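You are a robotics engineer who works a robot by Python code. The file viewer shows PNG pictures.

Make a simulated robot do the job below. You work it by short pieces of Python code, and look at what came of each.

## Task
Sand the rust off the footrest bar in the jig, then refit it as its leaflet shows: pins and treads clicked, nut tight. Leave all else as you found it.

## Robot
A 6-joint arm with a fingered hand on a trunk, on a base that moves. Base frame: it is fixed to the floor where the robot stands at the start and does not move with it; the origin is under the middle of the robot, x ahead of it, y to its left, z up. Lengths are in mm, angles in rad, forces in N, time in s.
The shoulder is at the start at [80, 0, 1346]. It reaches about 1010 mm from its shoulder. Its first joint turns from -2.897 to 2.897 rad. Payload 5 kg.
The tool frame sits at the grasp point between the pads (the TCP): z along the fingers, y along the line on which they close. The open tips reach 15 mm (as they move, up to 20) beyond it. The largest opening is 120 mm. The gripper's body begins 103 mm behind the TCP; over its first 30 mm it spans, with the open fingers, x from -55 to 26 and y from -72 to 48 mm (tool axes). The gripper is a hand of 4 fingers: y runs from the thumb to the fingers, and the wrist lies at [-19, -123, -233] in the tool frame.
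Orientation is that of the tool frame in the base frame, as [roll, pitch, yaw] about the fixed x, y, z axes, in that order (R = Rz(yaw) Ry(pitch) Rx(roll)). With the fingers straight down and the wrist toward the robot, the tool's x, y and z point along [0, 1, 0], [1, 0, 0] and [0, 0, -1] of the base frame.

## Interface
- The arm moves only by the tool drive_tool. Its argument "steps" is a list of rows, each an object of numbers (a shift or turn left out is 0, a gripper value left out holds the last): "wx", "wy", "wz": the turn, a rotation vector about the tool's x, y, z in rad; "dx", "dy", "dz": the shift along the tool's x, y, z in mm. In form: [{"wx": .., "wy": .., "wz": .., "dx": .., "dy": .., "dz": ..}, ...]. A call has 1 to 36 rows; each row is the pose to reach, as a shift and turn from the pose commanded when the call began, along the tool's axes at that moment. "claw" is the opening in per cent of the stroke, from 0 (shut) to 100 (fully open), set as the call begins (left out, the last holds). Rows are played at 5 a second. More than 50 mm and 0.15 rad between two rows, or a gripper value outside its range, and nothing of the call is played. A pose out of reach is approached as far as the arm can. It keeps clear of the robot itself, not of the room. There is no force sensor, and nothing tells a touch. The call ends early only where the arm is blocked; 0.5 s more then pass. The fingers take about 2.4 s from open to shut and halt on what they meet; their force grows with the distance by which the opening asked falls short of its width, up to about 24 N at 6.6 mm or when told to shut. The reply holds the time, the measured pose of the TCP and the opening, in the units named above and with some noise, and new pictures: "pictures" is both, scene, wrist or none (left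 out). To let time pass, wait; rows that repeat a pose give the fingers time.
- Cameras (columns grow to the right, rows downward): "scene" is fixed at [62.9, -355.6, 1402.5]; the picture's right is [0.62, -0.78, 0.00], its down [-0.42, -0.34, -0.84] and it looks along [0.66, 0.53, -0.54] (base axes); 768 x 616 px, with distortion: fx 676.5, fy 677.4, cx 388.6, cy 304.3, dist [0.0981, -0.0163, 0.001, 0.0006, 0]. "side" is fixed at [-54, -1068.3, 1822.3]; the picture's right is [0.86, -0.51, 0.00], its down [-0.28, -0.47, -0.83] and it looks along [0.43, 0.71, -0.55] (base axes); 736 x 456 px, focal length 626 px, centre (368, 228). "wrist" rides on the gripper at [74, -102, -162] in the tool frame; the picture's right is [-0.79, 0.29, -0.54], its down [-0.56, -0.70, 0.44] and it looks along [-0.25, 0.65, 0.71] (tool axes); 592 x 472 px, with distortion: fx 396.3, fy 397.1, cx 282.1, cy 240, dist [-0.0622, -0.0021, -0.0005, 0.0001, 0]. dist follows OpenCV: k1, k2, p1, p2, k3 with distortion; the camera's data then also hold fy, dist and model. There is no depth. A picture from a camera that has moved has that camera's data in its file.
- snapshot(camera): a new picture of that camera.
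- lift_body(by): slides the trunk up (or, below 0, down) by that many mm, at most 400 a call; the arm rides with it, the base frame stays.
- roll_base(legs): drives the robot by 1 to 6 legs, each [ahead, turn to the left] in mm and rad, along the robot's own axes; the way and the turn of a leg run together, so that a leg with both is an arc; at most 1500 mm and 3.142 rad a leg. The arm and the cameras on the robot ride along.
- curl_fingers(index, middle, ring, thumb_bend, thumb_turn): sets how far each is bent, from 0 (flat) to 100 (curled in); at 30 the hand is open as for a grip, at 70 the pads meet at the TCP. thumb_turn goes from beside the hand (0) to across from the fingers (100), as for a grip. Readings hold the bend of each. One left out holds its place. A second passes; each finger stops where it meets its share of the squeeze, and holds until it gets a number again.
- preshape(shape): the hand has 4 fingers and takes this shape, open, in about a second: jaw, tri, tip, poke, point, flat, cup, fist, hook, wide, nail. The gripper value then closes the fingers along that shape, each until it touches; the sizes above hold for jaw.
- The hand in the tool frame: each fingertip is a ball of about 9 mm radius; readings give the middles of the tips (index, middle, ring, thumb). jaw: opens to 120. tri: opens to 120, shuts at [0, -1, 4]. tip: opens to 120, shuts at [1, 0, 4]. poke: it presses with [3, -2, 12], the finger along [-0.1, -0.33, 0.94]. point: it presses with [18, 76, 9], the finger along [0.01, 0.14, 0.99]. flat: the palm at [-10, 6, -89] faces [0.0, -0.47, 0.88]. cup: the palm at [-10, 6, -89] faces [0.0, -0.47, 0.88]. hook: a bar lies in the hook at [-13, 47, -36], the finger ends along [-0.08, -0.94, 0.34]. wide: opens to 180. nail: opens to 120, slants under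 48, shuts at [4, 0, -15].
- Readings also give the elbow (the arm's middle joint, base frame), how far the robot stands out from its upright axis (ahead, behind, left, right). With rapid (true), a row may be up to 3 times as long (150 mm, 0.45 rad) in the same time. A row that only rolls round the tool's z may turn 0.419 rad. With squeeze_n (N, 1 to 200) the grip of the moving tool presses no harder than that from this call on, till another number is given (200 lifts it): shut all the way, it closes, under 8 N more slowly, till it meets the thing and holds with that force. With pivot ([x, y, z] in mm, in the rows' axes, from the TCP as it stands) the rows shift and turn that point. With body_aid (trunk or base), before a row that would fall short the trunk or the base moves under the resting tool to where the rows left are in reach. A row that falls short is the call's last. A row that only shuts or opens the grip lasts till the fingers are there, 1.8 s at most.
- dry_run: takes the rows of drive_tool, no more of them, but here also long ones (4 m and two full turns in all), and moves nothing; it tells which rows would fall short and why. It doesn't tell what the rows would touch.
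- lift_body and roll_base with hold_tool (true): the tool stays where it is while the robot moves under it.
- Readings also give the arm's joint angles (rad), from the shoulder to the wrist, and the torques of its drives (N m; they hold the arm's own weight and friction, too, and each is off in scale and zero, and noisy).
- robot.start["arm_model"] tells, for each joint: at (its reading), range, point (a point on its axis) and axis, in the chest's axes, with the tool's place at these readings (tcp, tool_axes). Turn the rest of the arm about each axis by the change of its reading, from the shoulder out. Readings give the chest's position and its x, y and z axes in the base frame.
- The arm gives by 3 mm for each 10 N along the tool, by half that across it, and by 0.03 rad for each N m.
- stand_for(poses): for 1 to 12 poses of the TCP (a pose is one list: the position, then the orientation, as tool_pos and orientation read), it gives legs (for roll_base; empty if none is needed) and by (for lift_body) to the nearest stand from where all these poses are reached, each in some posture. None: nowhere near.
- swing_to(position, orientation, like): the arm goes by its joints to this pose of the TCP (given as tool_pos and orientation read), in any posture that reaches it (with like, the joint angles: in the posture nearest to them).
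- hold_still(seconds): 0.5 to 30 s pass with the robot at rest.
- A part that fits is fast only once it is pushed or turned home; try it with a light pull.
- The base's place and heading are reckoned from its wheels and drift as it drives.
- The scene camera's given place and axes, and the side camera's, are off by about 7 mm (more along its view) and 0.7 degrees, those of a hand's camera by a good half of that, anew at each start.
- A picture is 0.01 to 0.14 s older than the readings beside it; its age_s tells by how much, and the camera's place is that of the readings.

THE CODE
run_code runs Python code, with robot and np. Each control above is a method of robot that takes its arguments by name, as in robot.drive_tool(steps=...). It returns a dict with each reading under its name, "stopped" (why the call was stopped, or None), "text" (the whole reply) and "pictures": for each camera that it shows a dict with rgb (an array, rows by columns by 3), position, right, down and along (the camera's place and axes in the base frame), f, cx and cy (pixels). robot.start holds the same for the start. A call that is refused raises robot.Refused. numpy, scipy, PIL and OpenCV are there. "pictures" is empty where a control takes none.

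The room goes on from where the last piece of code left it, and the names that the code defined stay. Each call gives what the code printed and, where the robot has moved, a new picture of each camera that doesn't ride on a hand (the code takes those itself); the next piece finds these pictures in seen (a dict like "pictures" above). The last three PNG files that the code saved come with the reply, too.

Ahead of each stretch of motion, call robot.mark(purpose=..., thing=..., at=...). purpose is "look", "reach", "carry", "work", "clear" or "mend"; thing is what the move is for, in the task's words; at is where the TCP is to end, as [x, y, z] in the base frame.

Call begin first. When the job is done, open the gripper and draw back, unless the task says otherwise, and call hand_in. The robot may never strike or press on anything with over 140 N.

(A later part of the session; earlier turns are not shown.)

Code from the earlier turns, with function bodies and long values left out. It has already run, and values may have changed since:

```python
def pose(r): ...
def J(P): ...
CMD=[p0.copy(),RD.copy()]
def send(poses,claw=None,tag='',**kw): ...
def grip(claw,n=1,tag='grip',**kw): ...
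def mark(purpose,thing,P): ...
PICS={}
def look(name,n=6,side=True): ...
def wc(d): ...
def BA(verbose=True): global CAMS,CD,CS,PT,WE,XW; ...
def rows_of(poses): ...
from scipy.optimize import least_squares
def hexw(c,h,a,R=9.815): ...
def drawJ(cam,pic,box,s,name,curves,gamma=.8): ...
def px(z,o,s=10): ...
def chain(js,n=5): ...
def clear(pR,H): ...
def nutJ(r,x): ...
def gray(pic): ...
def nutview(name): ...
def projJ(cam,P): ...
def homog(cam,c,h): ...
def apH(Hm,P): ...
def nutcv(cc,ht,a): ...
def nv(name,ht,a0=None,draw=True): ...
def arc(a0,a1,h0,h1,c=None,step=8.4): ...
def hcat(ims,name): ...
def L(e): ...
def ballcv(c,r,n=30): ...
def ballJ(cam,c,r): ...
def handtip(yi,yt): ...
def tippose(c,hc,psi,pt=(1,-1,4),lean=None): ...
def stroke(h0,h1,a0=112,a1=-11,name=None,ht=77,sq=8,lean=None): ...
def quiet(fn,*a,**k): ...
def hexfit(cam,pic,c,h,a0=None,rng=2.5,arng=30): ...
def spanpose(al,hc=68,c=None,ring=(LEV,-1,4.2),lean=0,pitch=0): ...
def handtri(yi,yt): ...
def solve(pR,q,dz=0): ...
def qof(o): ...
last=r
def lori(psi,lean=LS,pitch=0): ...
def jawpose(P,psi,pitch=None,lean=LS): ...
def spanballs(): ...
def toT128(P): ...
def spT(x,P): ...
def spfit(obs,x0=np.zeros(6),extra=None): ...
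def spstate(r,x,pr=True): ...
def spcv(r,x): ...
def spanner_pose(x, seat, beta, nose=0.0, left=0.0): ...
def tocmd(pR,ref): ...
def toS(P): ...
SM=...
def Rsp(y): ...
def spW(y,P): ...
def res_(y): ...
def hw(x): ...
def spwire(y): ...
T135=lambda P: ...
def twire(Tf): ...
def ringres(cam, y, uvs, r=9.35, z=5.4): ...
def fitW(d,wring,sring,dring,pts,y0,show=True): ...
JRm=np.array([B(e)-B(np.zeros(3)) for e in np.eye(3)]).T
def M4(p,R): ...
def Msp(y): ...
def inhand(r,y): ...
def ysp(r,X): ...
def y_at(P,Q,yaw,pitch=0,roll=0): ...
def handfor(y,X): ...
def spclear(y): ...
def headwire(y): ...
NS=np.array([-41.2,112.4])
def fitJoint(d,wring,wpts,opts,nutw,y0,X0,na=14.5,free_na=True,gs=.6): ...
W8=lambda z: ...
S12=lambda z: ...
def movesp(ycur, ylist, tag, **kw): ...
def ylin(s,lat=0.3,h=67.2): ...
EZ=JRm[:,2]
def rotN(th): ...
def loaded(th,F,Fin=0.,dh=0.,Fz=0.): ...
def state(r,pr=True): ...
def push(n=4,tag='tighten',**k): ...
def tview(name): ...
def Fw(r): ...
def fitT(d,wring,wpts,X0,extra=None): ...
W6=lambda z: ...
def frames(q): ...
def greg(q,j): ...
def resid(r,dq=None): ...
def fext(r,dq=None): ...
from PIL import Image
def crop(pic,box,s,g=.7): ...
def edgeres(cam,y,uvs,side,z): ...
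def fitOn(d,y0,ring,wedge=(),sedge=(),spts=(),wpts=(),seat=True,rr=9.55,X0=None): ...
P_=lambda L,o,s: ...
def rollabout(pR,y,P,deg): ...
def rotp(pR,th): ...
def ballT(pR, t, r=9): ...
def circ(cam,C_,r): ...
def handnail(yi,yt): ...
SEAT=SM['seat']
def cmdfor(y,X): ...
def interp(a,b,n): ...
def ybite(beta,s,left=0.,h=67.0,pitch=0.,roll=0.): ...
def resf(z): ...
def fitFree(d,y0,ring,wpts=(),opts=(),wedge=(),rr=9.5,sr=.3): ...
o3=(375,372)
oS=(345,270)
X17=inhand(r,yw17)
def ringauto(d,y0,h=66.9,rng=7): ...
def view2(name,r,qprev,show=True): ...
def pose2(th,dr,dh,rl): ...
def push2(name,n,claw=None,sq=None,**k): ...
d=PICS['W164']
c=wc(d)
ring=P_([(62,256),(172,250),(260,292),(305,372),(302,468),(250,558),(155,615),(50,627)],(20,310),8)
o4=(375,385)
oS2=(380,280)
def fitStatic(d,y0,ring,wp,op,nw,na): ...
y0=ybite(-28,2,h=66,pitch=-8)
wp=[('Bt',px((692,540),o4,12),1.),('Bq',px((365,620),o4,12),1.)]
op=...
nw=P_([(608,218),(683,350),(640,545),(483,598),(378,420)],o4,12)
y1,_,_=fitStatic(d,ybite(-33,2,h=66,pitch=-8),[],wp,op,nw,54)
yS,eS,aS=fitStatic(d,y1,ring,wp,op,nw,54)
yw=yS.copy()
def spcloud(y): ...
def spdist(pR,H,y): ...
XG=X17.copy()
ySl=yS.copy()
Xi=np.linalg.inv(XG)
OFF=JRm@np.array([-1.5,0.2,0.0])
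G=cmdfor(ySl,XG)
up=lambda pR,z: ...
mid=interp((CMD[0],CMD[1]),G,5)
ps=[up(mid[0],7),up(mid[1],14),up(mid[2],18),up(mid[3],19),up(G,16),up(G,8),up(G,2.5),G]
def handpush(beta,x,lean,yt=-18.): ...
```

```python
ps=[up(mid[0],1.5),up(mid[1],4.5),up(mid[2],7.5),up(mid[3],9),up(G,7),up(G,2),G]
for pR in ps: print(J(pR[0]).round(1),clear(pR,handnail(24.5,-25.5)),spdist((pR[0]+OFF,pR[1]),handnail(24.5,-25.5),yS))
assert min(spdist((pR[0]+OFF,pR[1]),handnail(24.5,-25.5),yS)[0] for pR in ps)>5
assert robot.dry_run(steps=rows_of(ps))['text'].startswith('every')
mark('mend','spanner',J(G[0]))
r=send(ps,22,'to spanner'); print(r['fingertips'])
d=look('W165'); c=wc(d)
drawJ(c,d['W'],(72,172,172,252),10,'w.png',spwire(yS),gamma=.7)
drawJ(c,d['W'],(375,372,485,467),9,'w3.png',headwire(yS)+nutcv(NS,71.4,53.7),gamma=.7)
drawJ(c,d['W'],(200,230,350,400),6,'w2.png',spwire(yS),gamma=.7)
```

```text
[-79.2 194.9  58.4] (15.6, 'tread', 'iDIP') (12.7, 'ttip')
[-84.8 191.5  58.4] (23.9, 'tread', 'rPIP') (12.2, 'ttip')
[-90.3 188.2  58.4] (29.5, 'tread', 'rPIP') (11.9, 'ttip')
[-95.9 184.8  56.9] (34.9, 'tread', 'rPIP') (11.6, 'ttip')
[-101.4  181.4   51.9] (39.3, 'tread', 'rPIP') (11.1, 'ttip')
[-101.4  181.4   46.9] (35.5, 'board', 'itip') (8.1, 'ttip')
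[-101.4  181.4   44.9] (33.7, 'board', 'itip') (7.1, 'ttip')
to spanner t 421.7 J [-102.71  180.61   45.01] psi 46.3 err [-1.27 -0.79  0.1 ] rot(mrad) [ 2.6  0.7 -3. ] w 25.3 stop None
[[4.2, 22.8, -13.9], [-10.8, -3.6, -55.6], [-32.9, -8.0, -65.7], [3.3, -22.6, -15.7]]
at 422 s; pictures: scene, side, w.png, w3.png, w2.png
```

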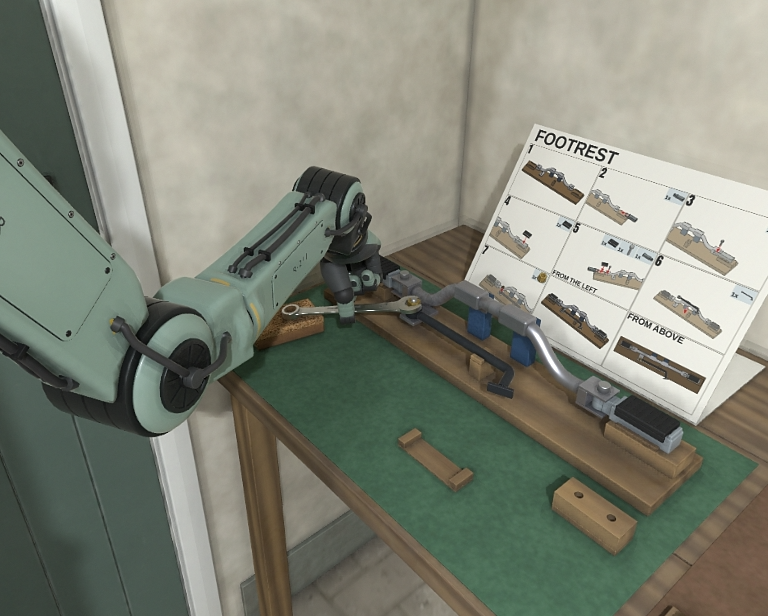

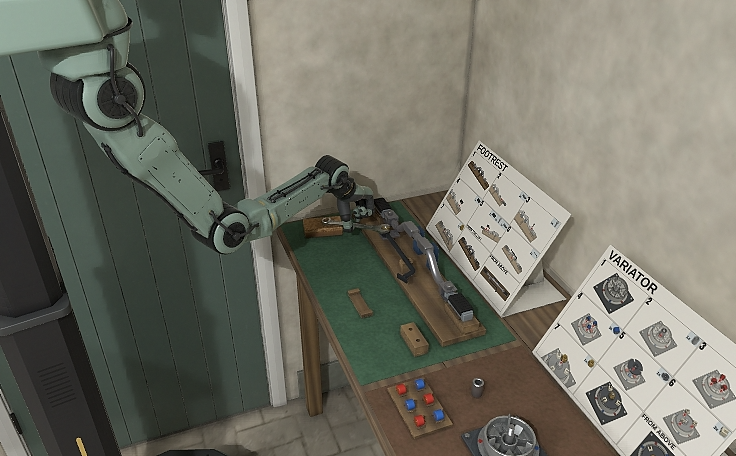

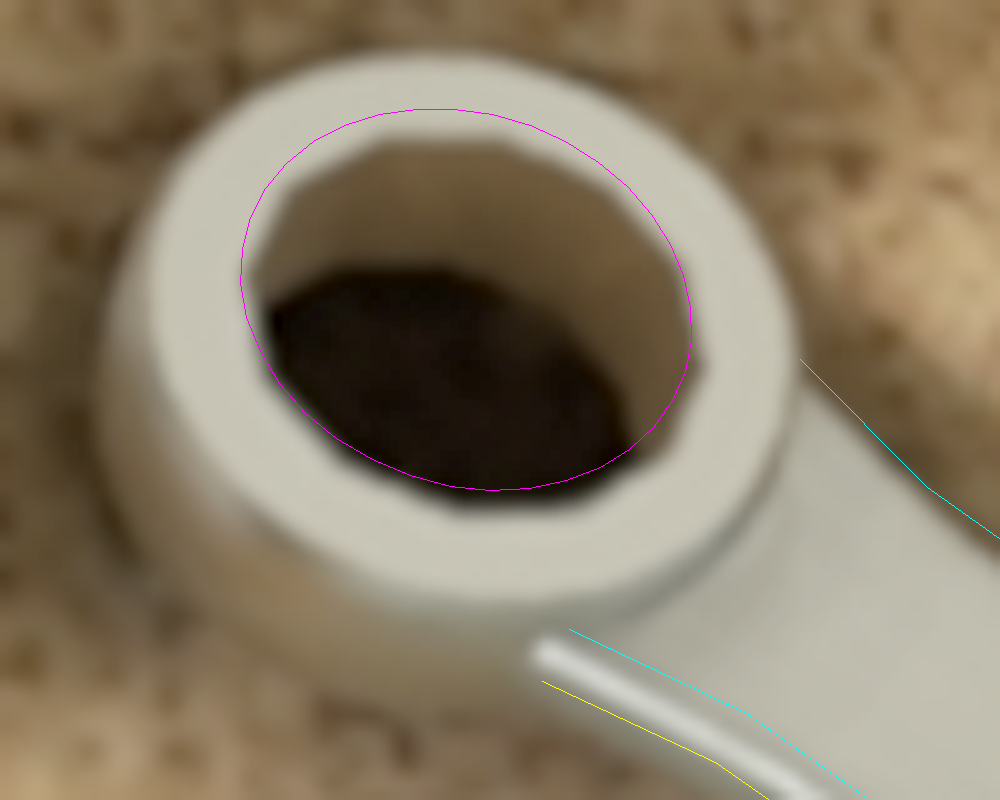

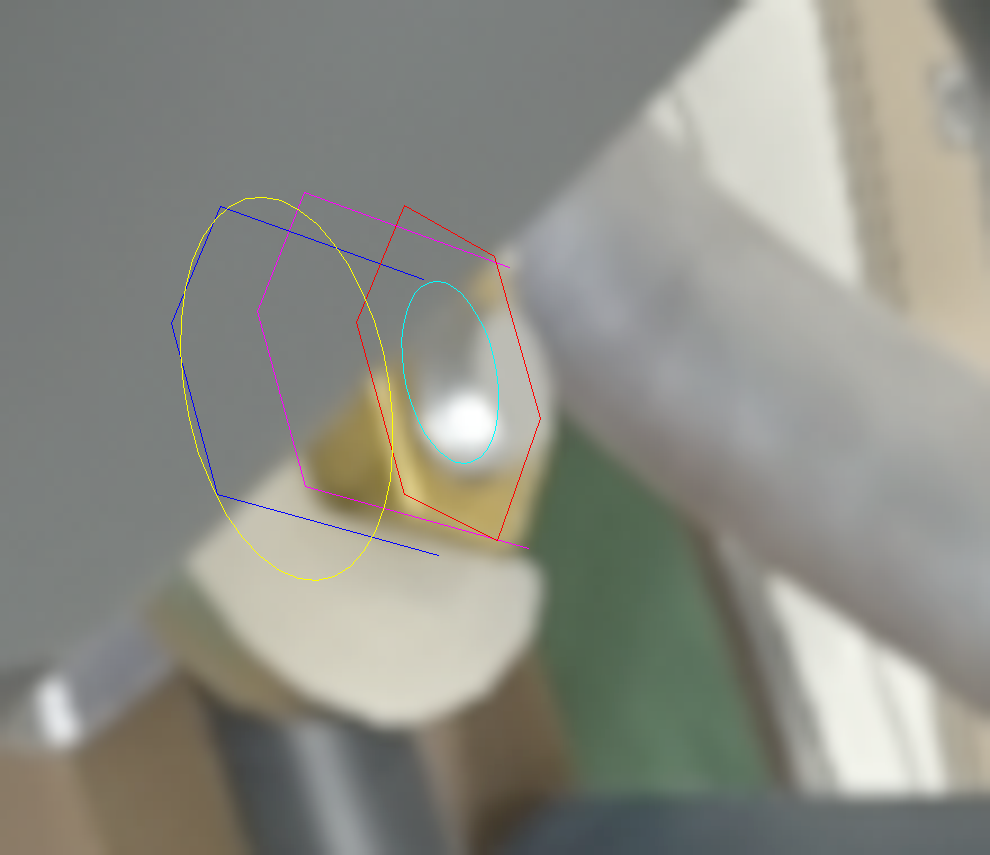

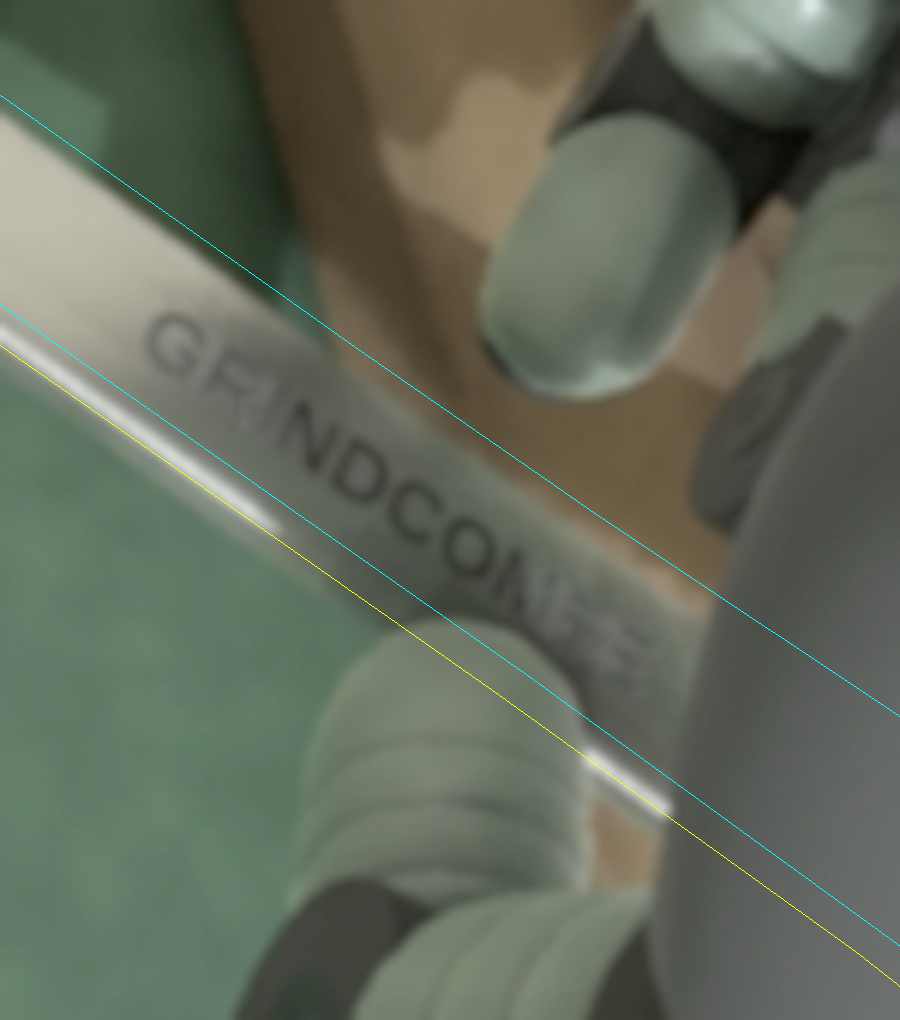

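```python
mark('mend','spanner',J(CMD[0]))
r=grip(0,1,squeeze_n=9)
d=look('W166'); c=wc(d); yy=ysp(r,X17); print(yy.round(1))
drawJ(c,d['W'],(72,172,172,252),10,'w.png',spwire(yy),gamma=.7)
drawJ(c,d['W'],(375,372,485,467),9,'w3.png',headwire(yy),gamma=.7)
ims=[crop(PICS[k]['W'],(235,270,325,370),6) for k in ('W157','W166')]
W_=Image.new('RGB',(1080,600))
for i,im in enumerate(ims): W_.paste(im,(i*540,0))
W_.save('g.png')
```

```text
grip t 423.2 J [-102.69  180.51   45.31] psi 46.3 err [-1.26 -0.89  0.4 ] rot(mrad) [ 1.6  0.7 -3. ] w 9.8 stop None
 tips [[4.3, 11.7, -14.3], [-10.8, -4.0, -60.1], [-33.0, -8.0, -70.7], [2.7, -19.2, -15.6]] bend [74.0, 96.0, 98.0, 48.0, 100.0]
[-170.8  245.9   37.8  -46.8   -8.1    1.9]
at 423 s; pictures: scene, side, w.png, w3.png, g.png
```

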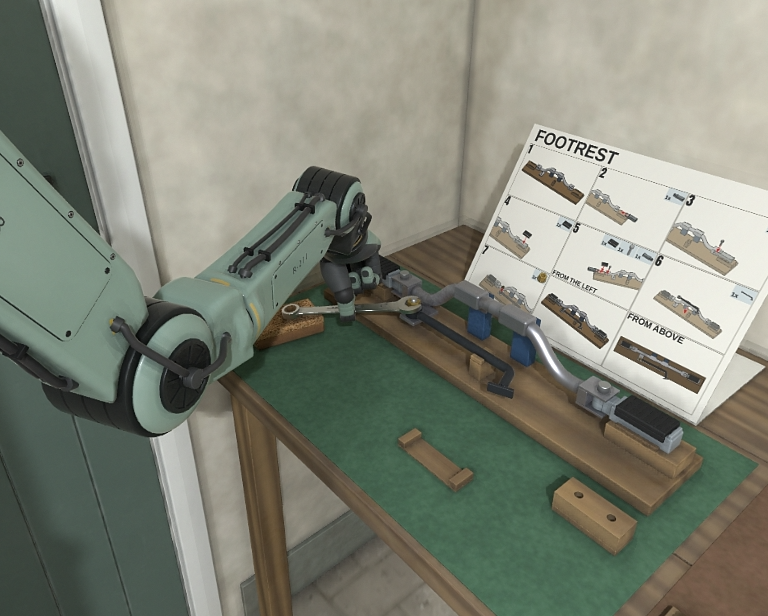

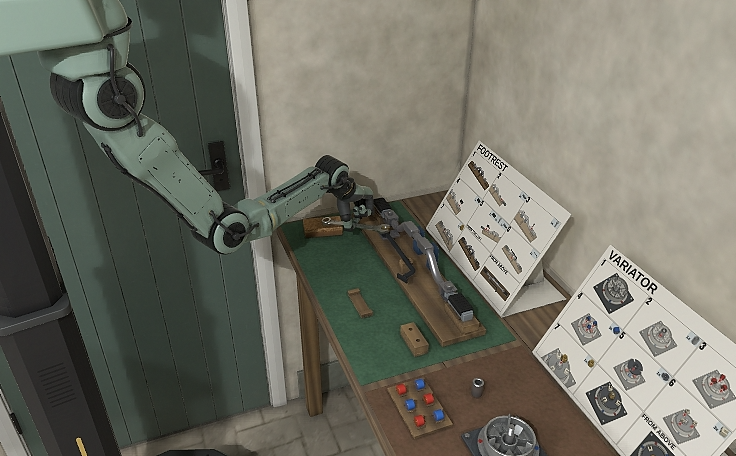

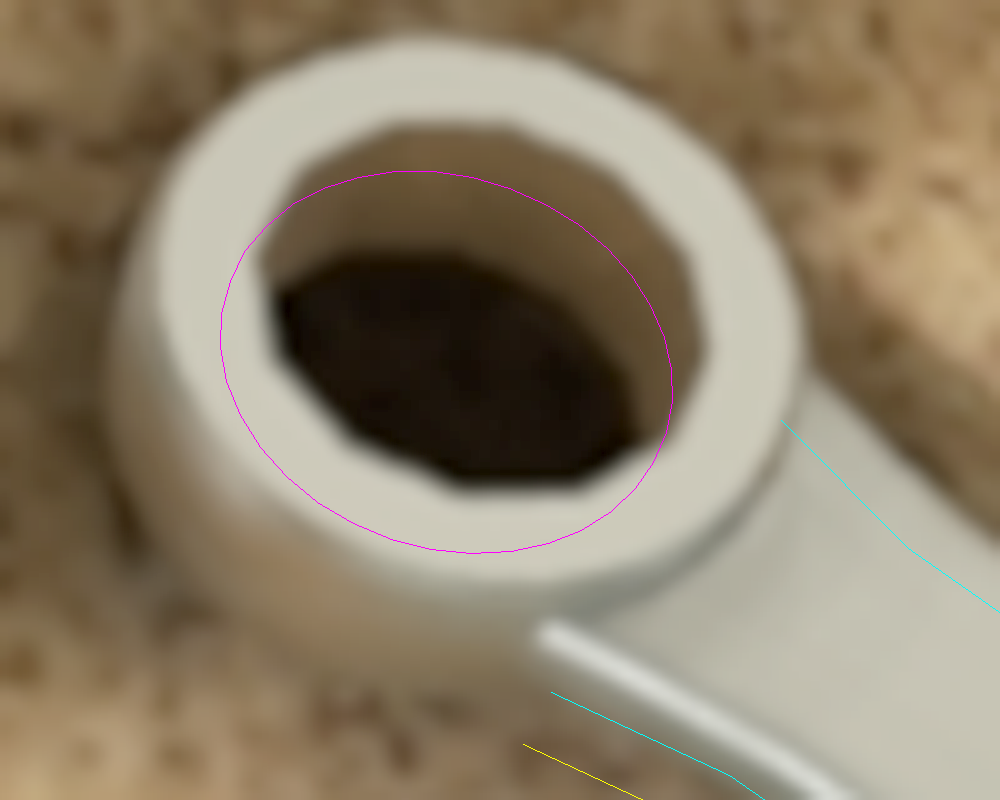

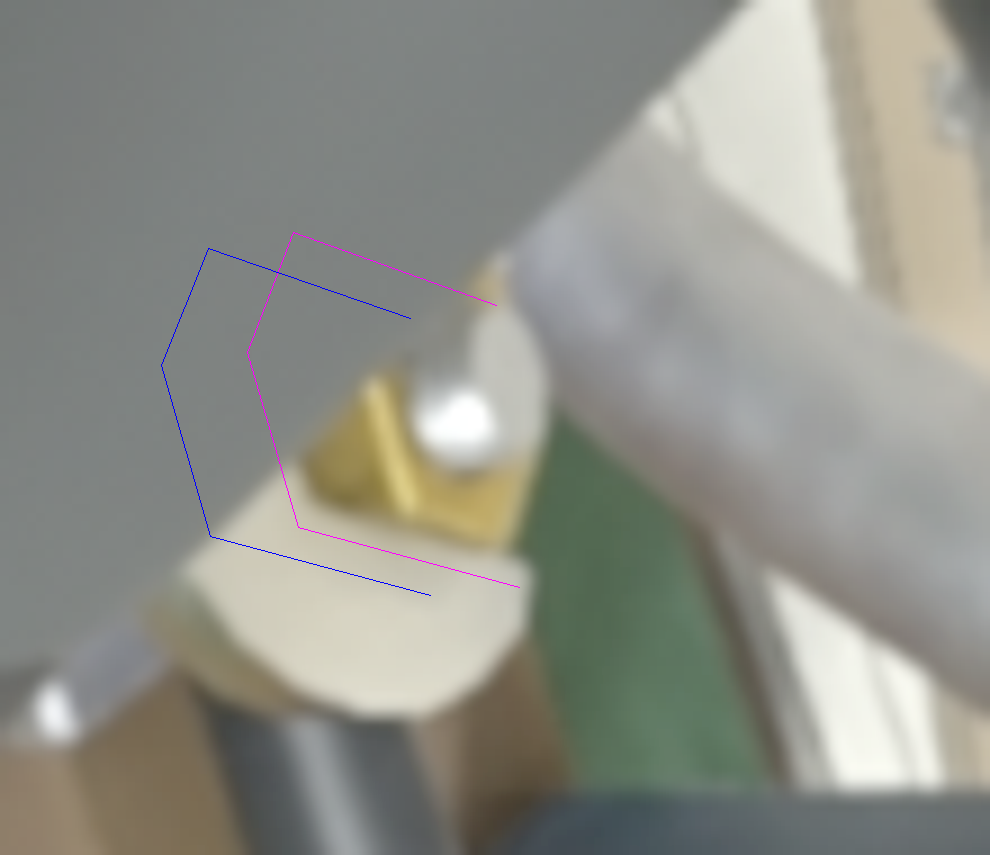

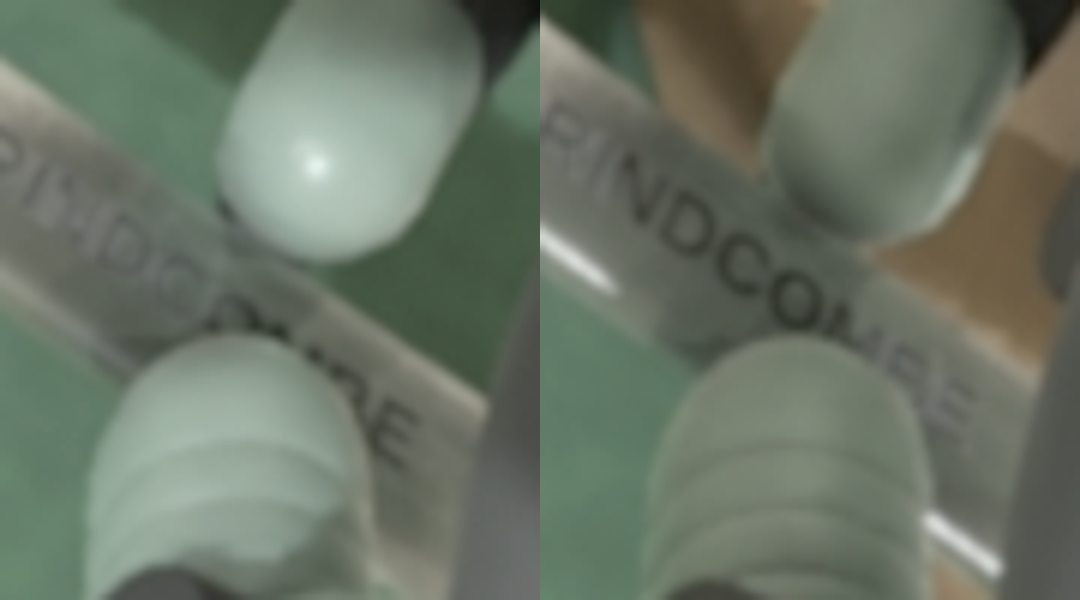

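```python
OFF=JRm@np.array([-1.5,0.0,0.0])
seq=[(-33.3,4.6,65.5,-5.3,1.3,1.),(-34,8,66.4,-2.4,.6,.6),(-34,15,67.2,-.5,0,.2),(-32.5,22,67.5,0,0,0),(-27.5,26.5,67.5,0,0,0)]+[(b,27,67.5,0,0,0) for b in (-20,-12,-4,4,11.5)]+[(18,26.5,67.4,0,0,0),(22.2,25.7,67.3,0,0,0),(23.7,25,67.2,0,0,0)]
ps=[]
for b,s,h,pt,rl,w_ in seq:
    X=X17.copy(); X[:3,3]+=w_*(XG[:3,3]-X17[:3,3]); ps.append(cmdfor(ybite(b,s,h=h,pitch=pt,roll=rl),X))
print(J(CMD[0]).round(1),[J(p[0]).round(1) for p in ps[:4]],min(clear(p,handnail(11,-19)) for p in ps))
assert robot.dry_run(steps=rows_of(ps))['text'].startswith('every')
mark('work','nut',J(ps[-1][0]))
qprev=np.array(last['joint angles'])
r=send(ps,None,'swing back'); print(r['fingertips'],r['gripper_width'],fext(r,np.array(r['joint angles'])-qprev))
d=look('W167'); c=wc(d); yy=ysp(r,X17); print(yy.round(1),spW(yy,SEAT).round(1))
drawJ(c,d['W'],(72,172,172,252),10,'w.png',spwire(yy),gamma=.7)
drawJ(c,d['W'],(375,372,485,467),9,'w3.png',headwire(yy)+nutcv(NS,71.4,53.7),gamma=.7)
drawJ(CS,d['S'],(345,270,440,335),10,'s.png',spwire(yy),gamma=.7)
```

```text
[-101.4  181.4   44.9] [array([-102.3,  182.5,   49.9]), array([-104.3,  186.1,   55.8]), array([-109.8,  190.7,   60.1]), array([-117.6,  192.9,   61.4])] (37.2, 'tread', 'rPIP')
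swing back t 426.3 J [-154.03   90.16   60.61] psi 102.9 err [-1.36 -1.1  -0.52] rot(mrad) [-4.   1.7  0.2] w 9.4 stop None
[[4.3, 11.7, -14.3], [-11.1, -2.8, -69.0], [-32.9, -5.2, -77.5], [2.7, -19.2, -15.6]] 9.4 [-0.5  0.2  1.7]
[-246.2   69.5   66.8    9.8    0.1    0.2] [-63.9 101.2  66.5]
at 426 s; pictures: scene, side, w.png, w3.png, s.png
```

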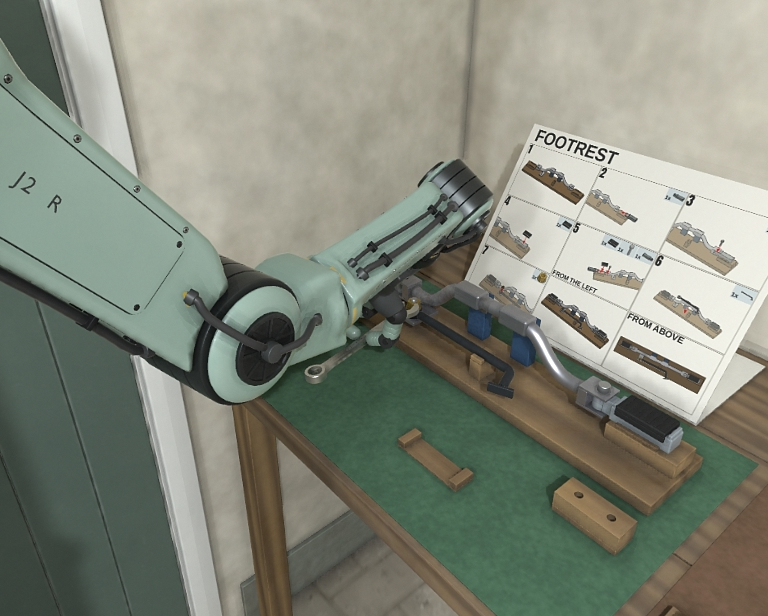

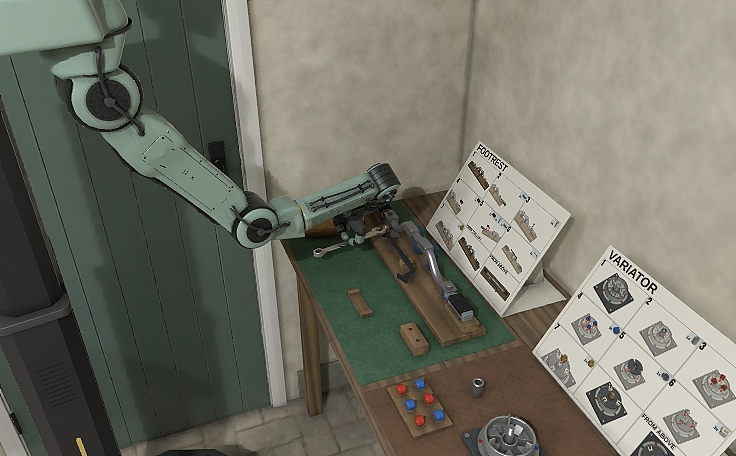

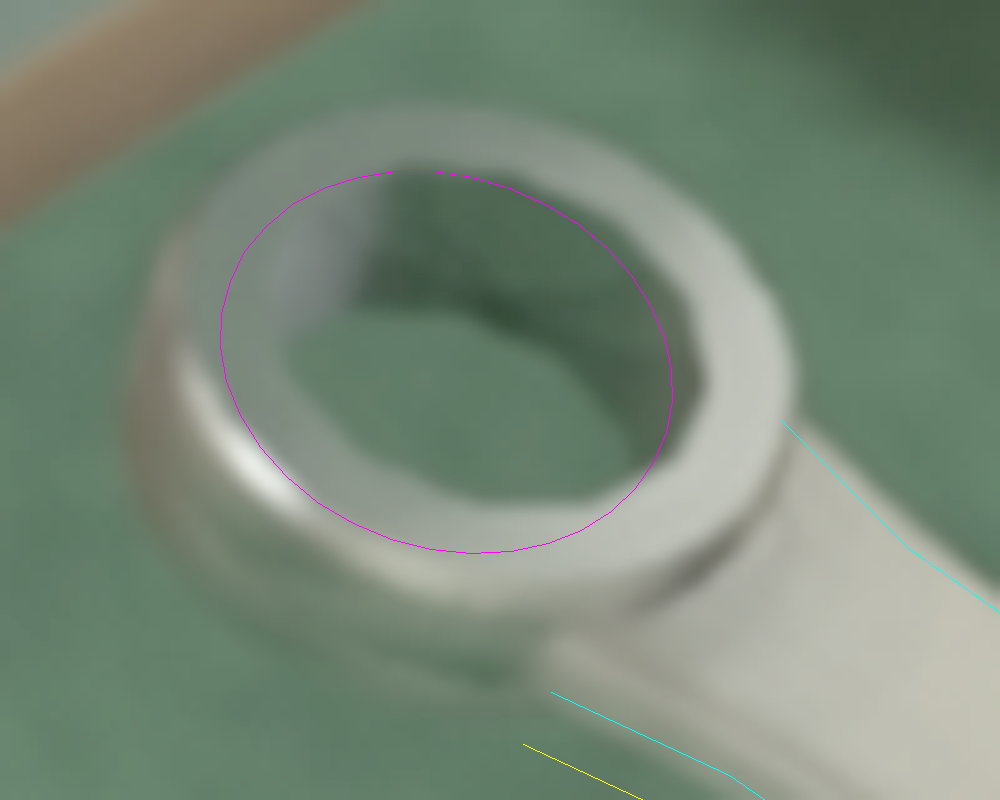

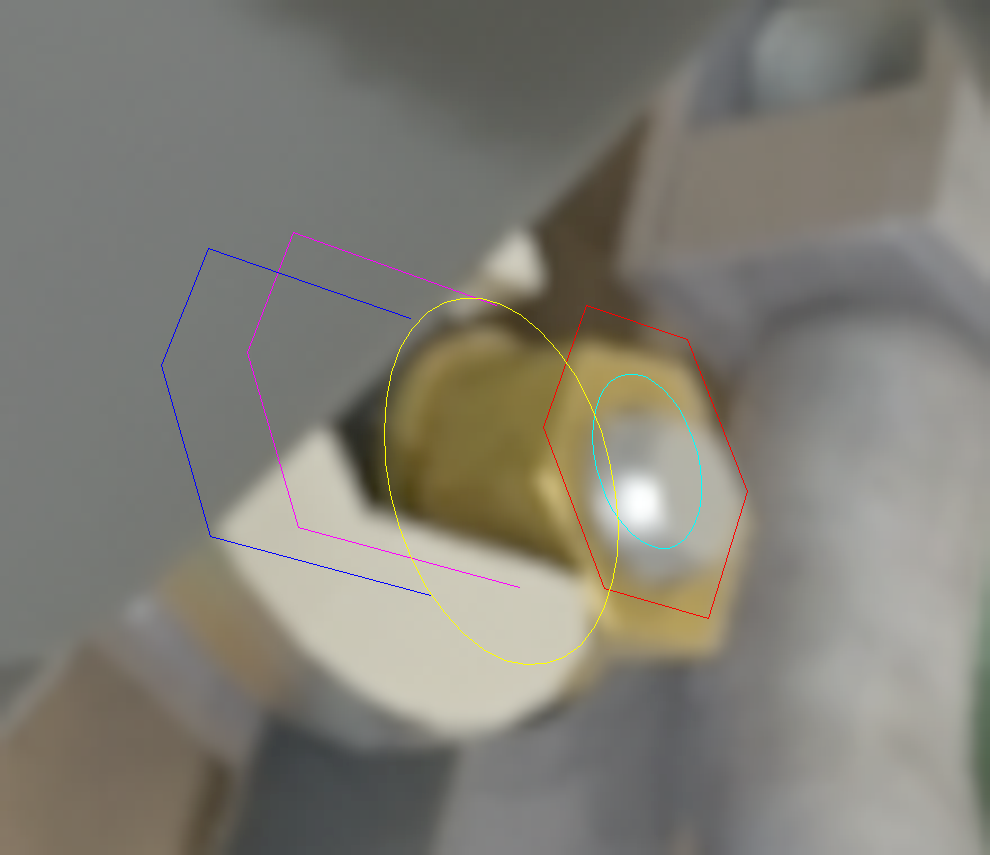

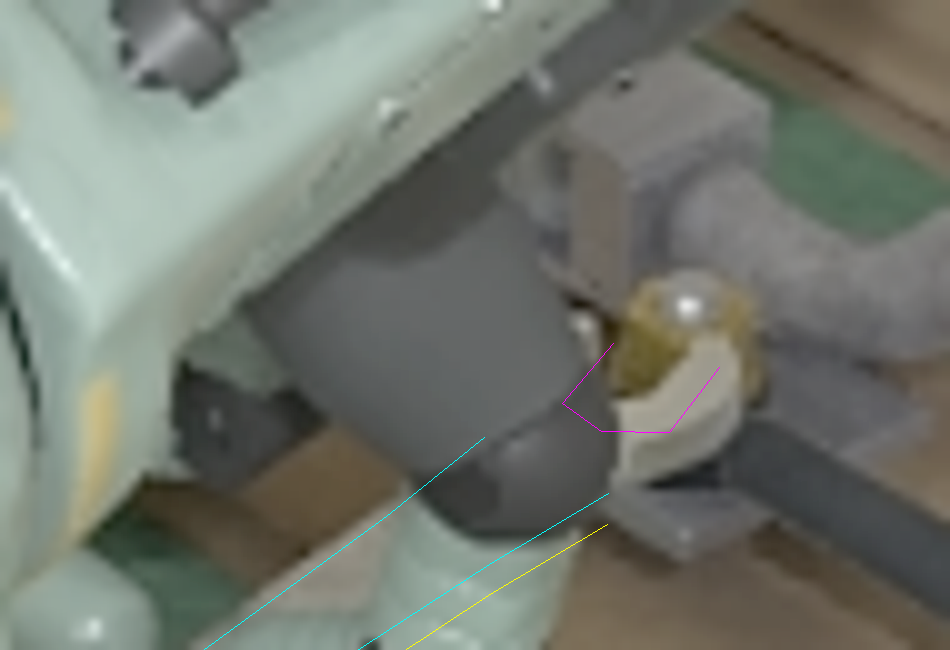

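```python
ring=P_([(272,300),(312,215),(408,163),(515,172),(620,222),(688,295),(708,385),(678,465),(598,505),(482,505),(368,460),(292,380)],(72,172),10)
wp=[('At',px((548,285),o3,9),1.0),('Bt',px((590,585),o3,9),1.5),('Bq',px((365,508),o3,9),1.0)]
nw=P_([(575,342),(533,478),(605,645),(720,652),(750,525),(688,365)],o3,9)
op=[(CS,'Bt',px((705,335),oS,10),1.),(CS,'Bq',px((658,395),oS,10),.8),(CD,'ring',np.array(px((0,0),(0,0),1))*0+np.array([318.7,251.7]),50),(CS,'ring',np.array([316.,371.]),50)]
crop(d['D'],(305,218,400,265),12,.8).save('d.png'); crop(d['S'],(295,355,340,395),20,.8).save('s.png')
hc,ha,hs=hexfit(c,d['W'],NS,71.4,54,arng=15); print('wrist hex',hc.round(1),round(ha,1),hs)
y18,yw18,e18,a18=fitJoint(d,ring,wp,op,nw,yy,X17,na=53.7,free_na=True,gs=2)
X18=inhand(r,yw18); Xi=np.linalg.inv(X18); ft=r['fingertips']; print('index',(Xi@np.r_[ft[0],1])[:3].round(1),'thumb',(Xi@np.r_[ft[3],1])[:3].round(1)); print(X18.round(2))
drawJ(c,d['W'],(375,372,485,467),9,'w3.png',headwire(yw18)+nutcv(NS-e18[:2],71.4-e18[2],a18),gamma=.7)
```

```text
wrist hex [-40.6 110. ] 57.7 290.72256557367245
y [-246.9   74.6   65.4    9.    -1.7   -5.5] e [-0.8  2.2  0.3] nut angle 57.3 sd [0.7  0.96 1.42 0.31 0.47 1.13 0.62 0.51 0.6  1.2 ]
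res [ 0.2 -0.5  0.5 -0.2 -0.3  0.2 -0.1  0.9 -0.1 -0.7  0.   0.4 -0.3  1.   0.  -0.8  0.2 -0.  -0.  -0.4 -0.6  0.1 -0.  -0.   0.  -0.   0.7  0.5  1.3 -0.2  0.6
 -1.4 -1.   0.2 -0.5 -0.8 -1.   0.6 -0.8  2.2  0.3  0.5 -0.6  0.8 -0.5]
seat [-64.3 103.9  70.8] along -24.6 left 1.2 beta 22.9
index [88.9 14.2  8.2] thumb [ 92.7 -16.6   7.4]
[[-1.   -0.07  0.02 93.79]
 [-0.07  1.    0.07  3.15]
 [-0.03  0.07 -1.   -4.43]
 [ 0.    0.    0.    1.  ]]
at 426 s; pictures: d.png, s.png, w3.png
```

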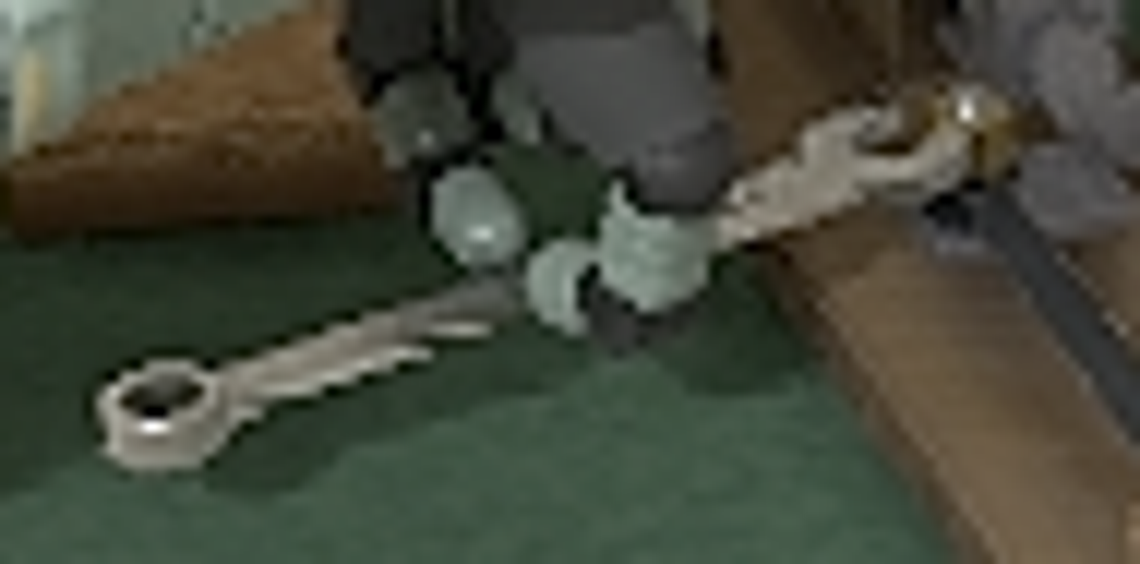

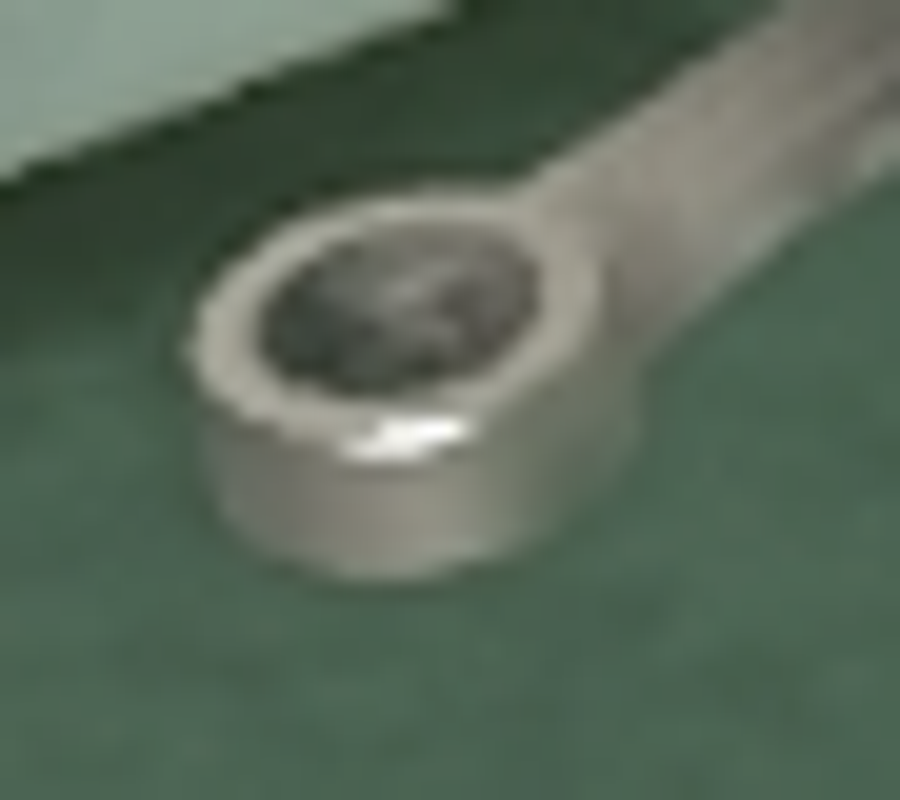

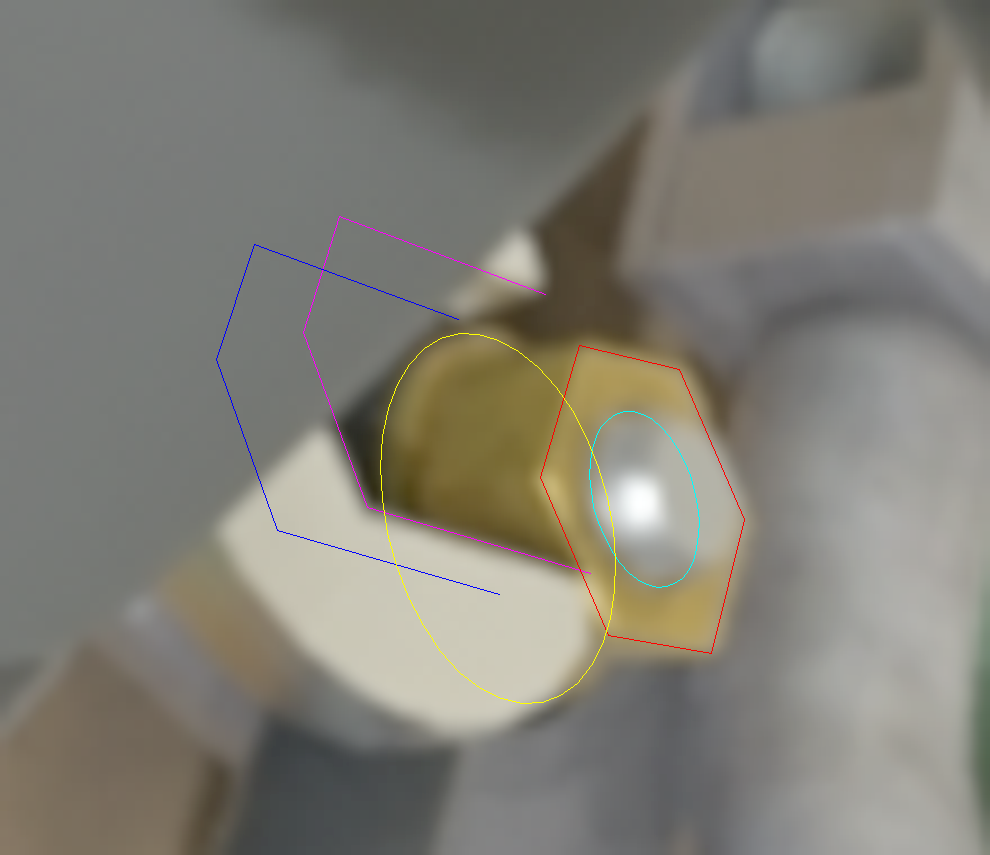

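```python
op=[(CS,'Bt',px((705,335),oS,10),1.),(CS,'Bq',px((658,395),oS,10),.8),(CD,'ring',px((160,393),(305,218),12),.6),(CS,'ring',px((400,308),(295,355),20),.5)]
y18,yw18,e18,a18=fitJoint(d,ring,wp,op,nw,y18,X17,na=57.6,free_na=False,gs=2)
X18=inhand(r,yw18); print(X18.round(2))
assert abs(spW(y18,SEAT)[2]-70.8)<1.5
b3=27.5
ys=[ybite(25.5,24.5,left=.6,h=68.8,pitch=-.8,roll=-2.2),ybite(b3,22.5,h=67.3,roll=.7)]+[ybite(b3,s,h=67.2,roll=.7) for s in (18.5,13.5,8.5,4,0.8)]
Mc=M4(CMD[0],CMD[1]); pp=[Msp(y_)@np.linalg.inv(Msp(y18))@Mc for y_ in ys]
assert robot.dry_run(steps=rows_of([(M[:3,3],M[:3,:3]) for M in pp]))['text'].startswith('every')
qprev=np.array(last['joint angles'])
mark('work','nut',J(pp[-1][:3,3]))
r=movesp(y18,ys,'slide on'); print(r['fingertips'],r['gripper_width'],fext(r,np.array(r['joint angles'])-qprev))
d=look('W168'); c=wc(d); yy=ysp(r,X18); print(yy.round(1),spW(yy,SEAT).round(1))
drawJ(c,d['W'],(72,172,172,252),10,'w.png',spwire(yy),gamma=.7)
drawJ(c,d['W'],(375,372,485,467),9,'w3.png',headwire(yy)+nutcv(NS,71.4,57.5),gamma=.7)
drawJ(CS,d['S'],(345,270,440,335),10,'s.png',[],gamma=.7)
```

```text
y [-248.    75.9   63.3    8.5   -2.6   -4.1] e [-1.2  1.9  0.6] nut angle 57.5 sd [0.56 0.72 0.94 0.19 0.28 1.   0.58 0.49 0.56 0.77]
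res [ 0.6  0.2  1.1 -0.1 -0.4  0.2  0.3  1.7  0.6 -0.4 -0.   0.5  0.3  1.1  0.  -0.7 -0.4 -0.1 -0.1 -0.5 -0.9  0.2  0.3  0.2  1.5 -0.3  0.8  0.7  1.4  0.1  0.8
 -1.3 -0.9  0.2 -0.5 -0.8 -1.   0.7 -1.2  1.9  0.6 -0.1 -0.2  1.3  0. ]
seat [-65.2 103.3  71.6] along -25.7 left 0.7 beta 22.4
[[-1.   -0.08  0.04 94.04]
 [-0.08  1.    0.05  4.89]
 [-0.04  0.04 -1.   -2.03]
 [ 0.    0.    0.    1.  ]]
slide on t 428.0 J [-129.27   92.53   61.11] psi 108.1 err [-0.86 -0.09  0.31] rot(mrad) [-4.2 -2.6  1.4] w 9.1 stop None
[[5.3, 11.3, -15.1], [-11.1, -2.8, -69.0], [-32.9, -5.2, -77.5], [4.1, -18.8, -15.9]] 9.1 [-0.6 -1.7  1.3]
[-220.    67.8   66.8   13.5   -0.2    0.7] [-40.1 111.2  67.6]
at 428 s; pictures: scene, side, w.png, w3.png, s.png
```

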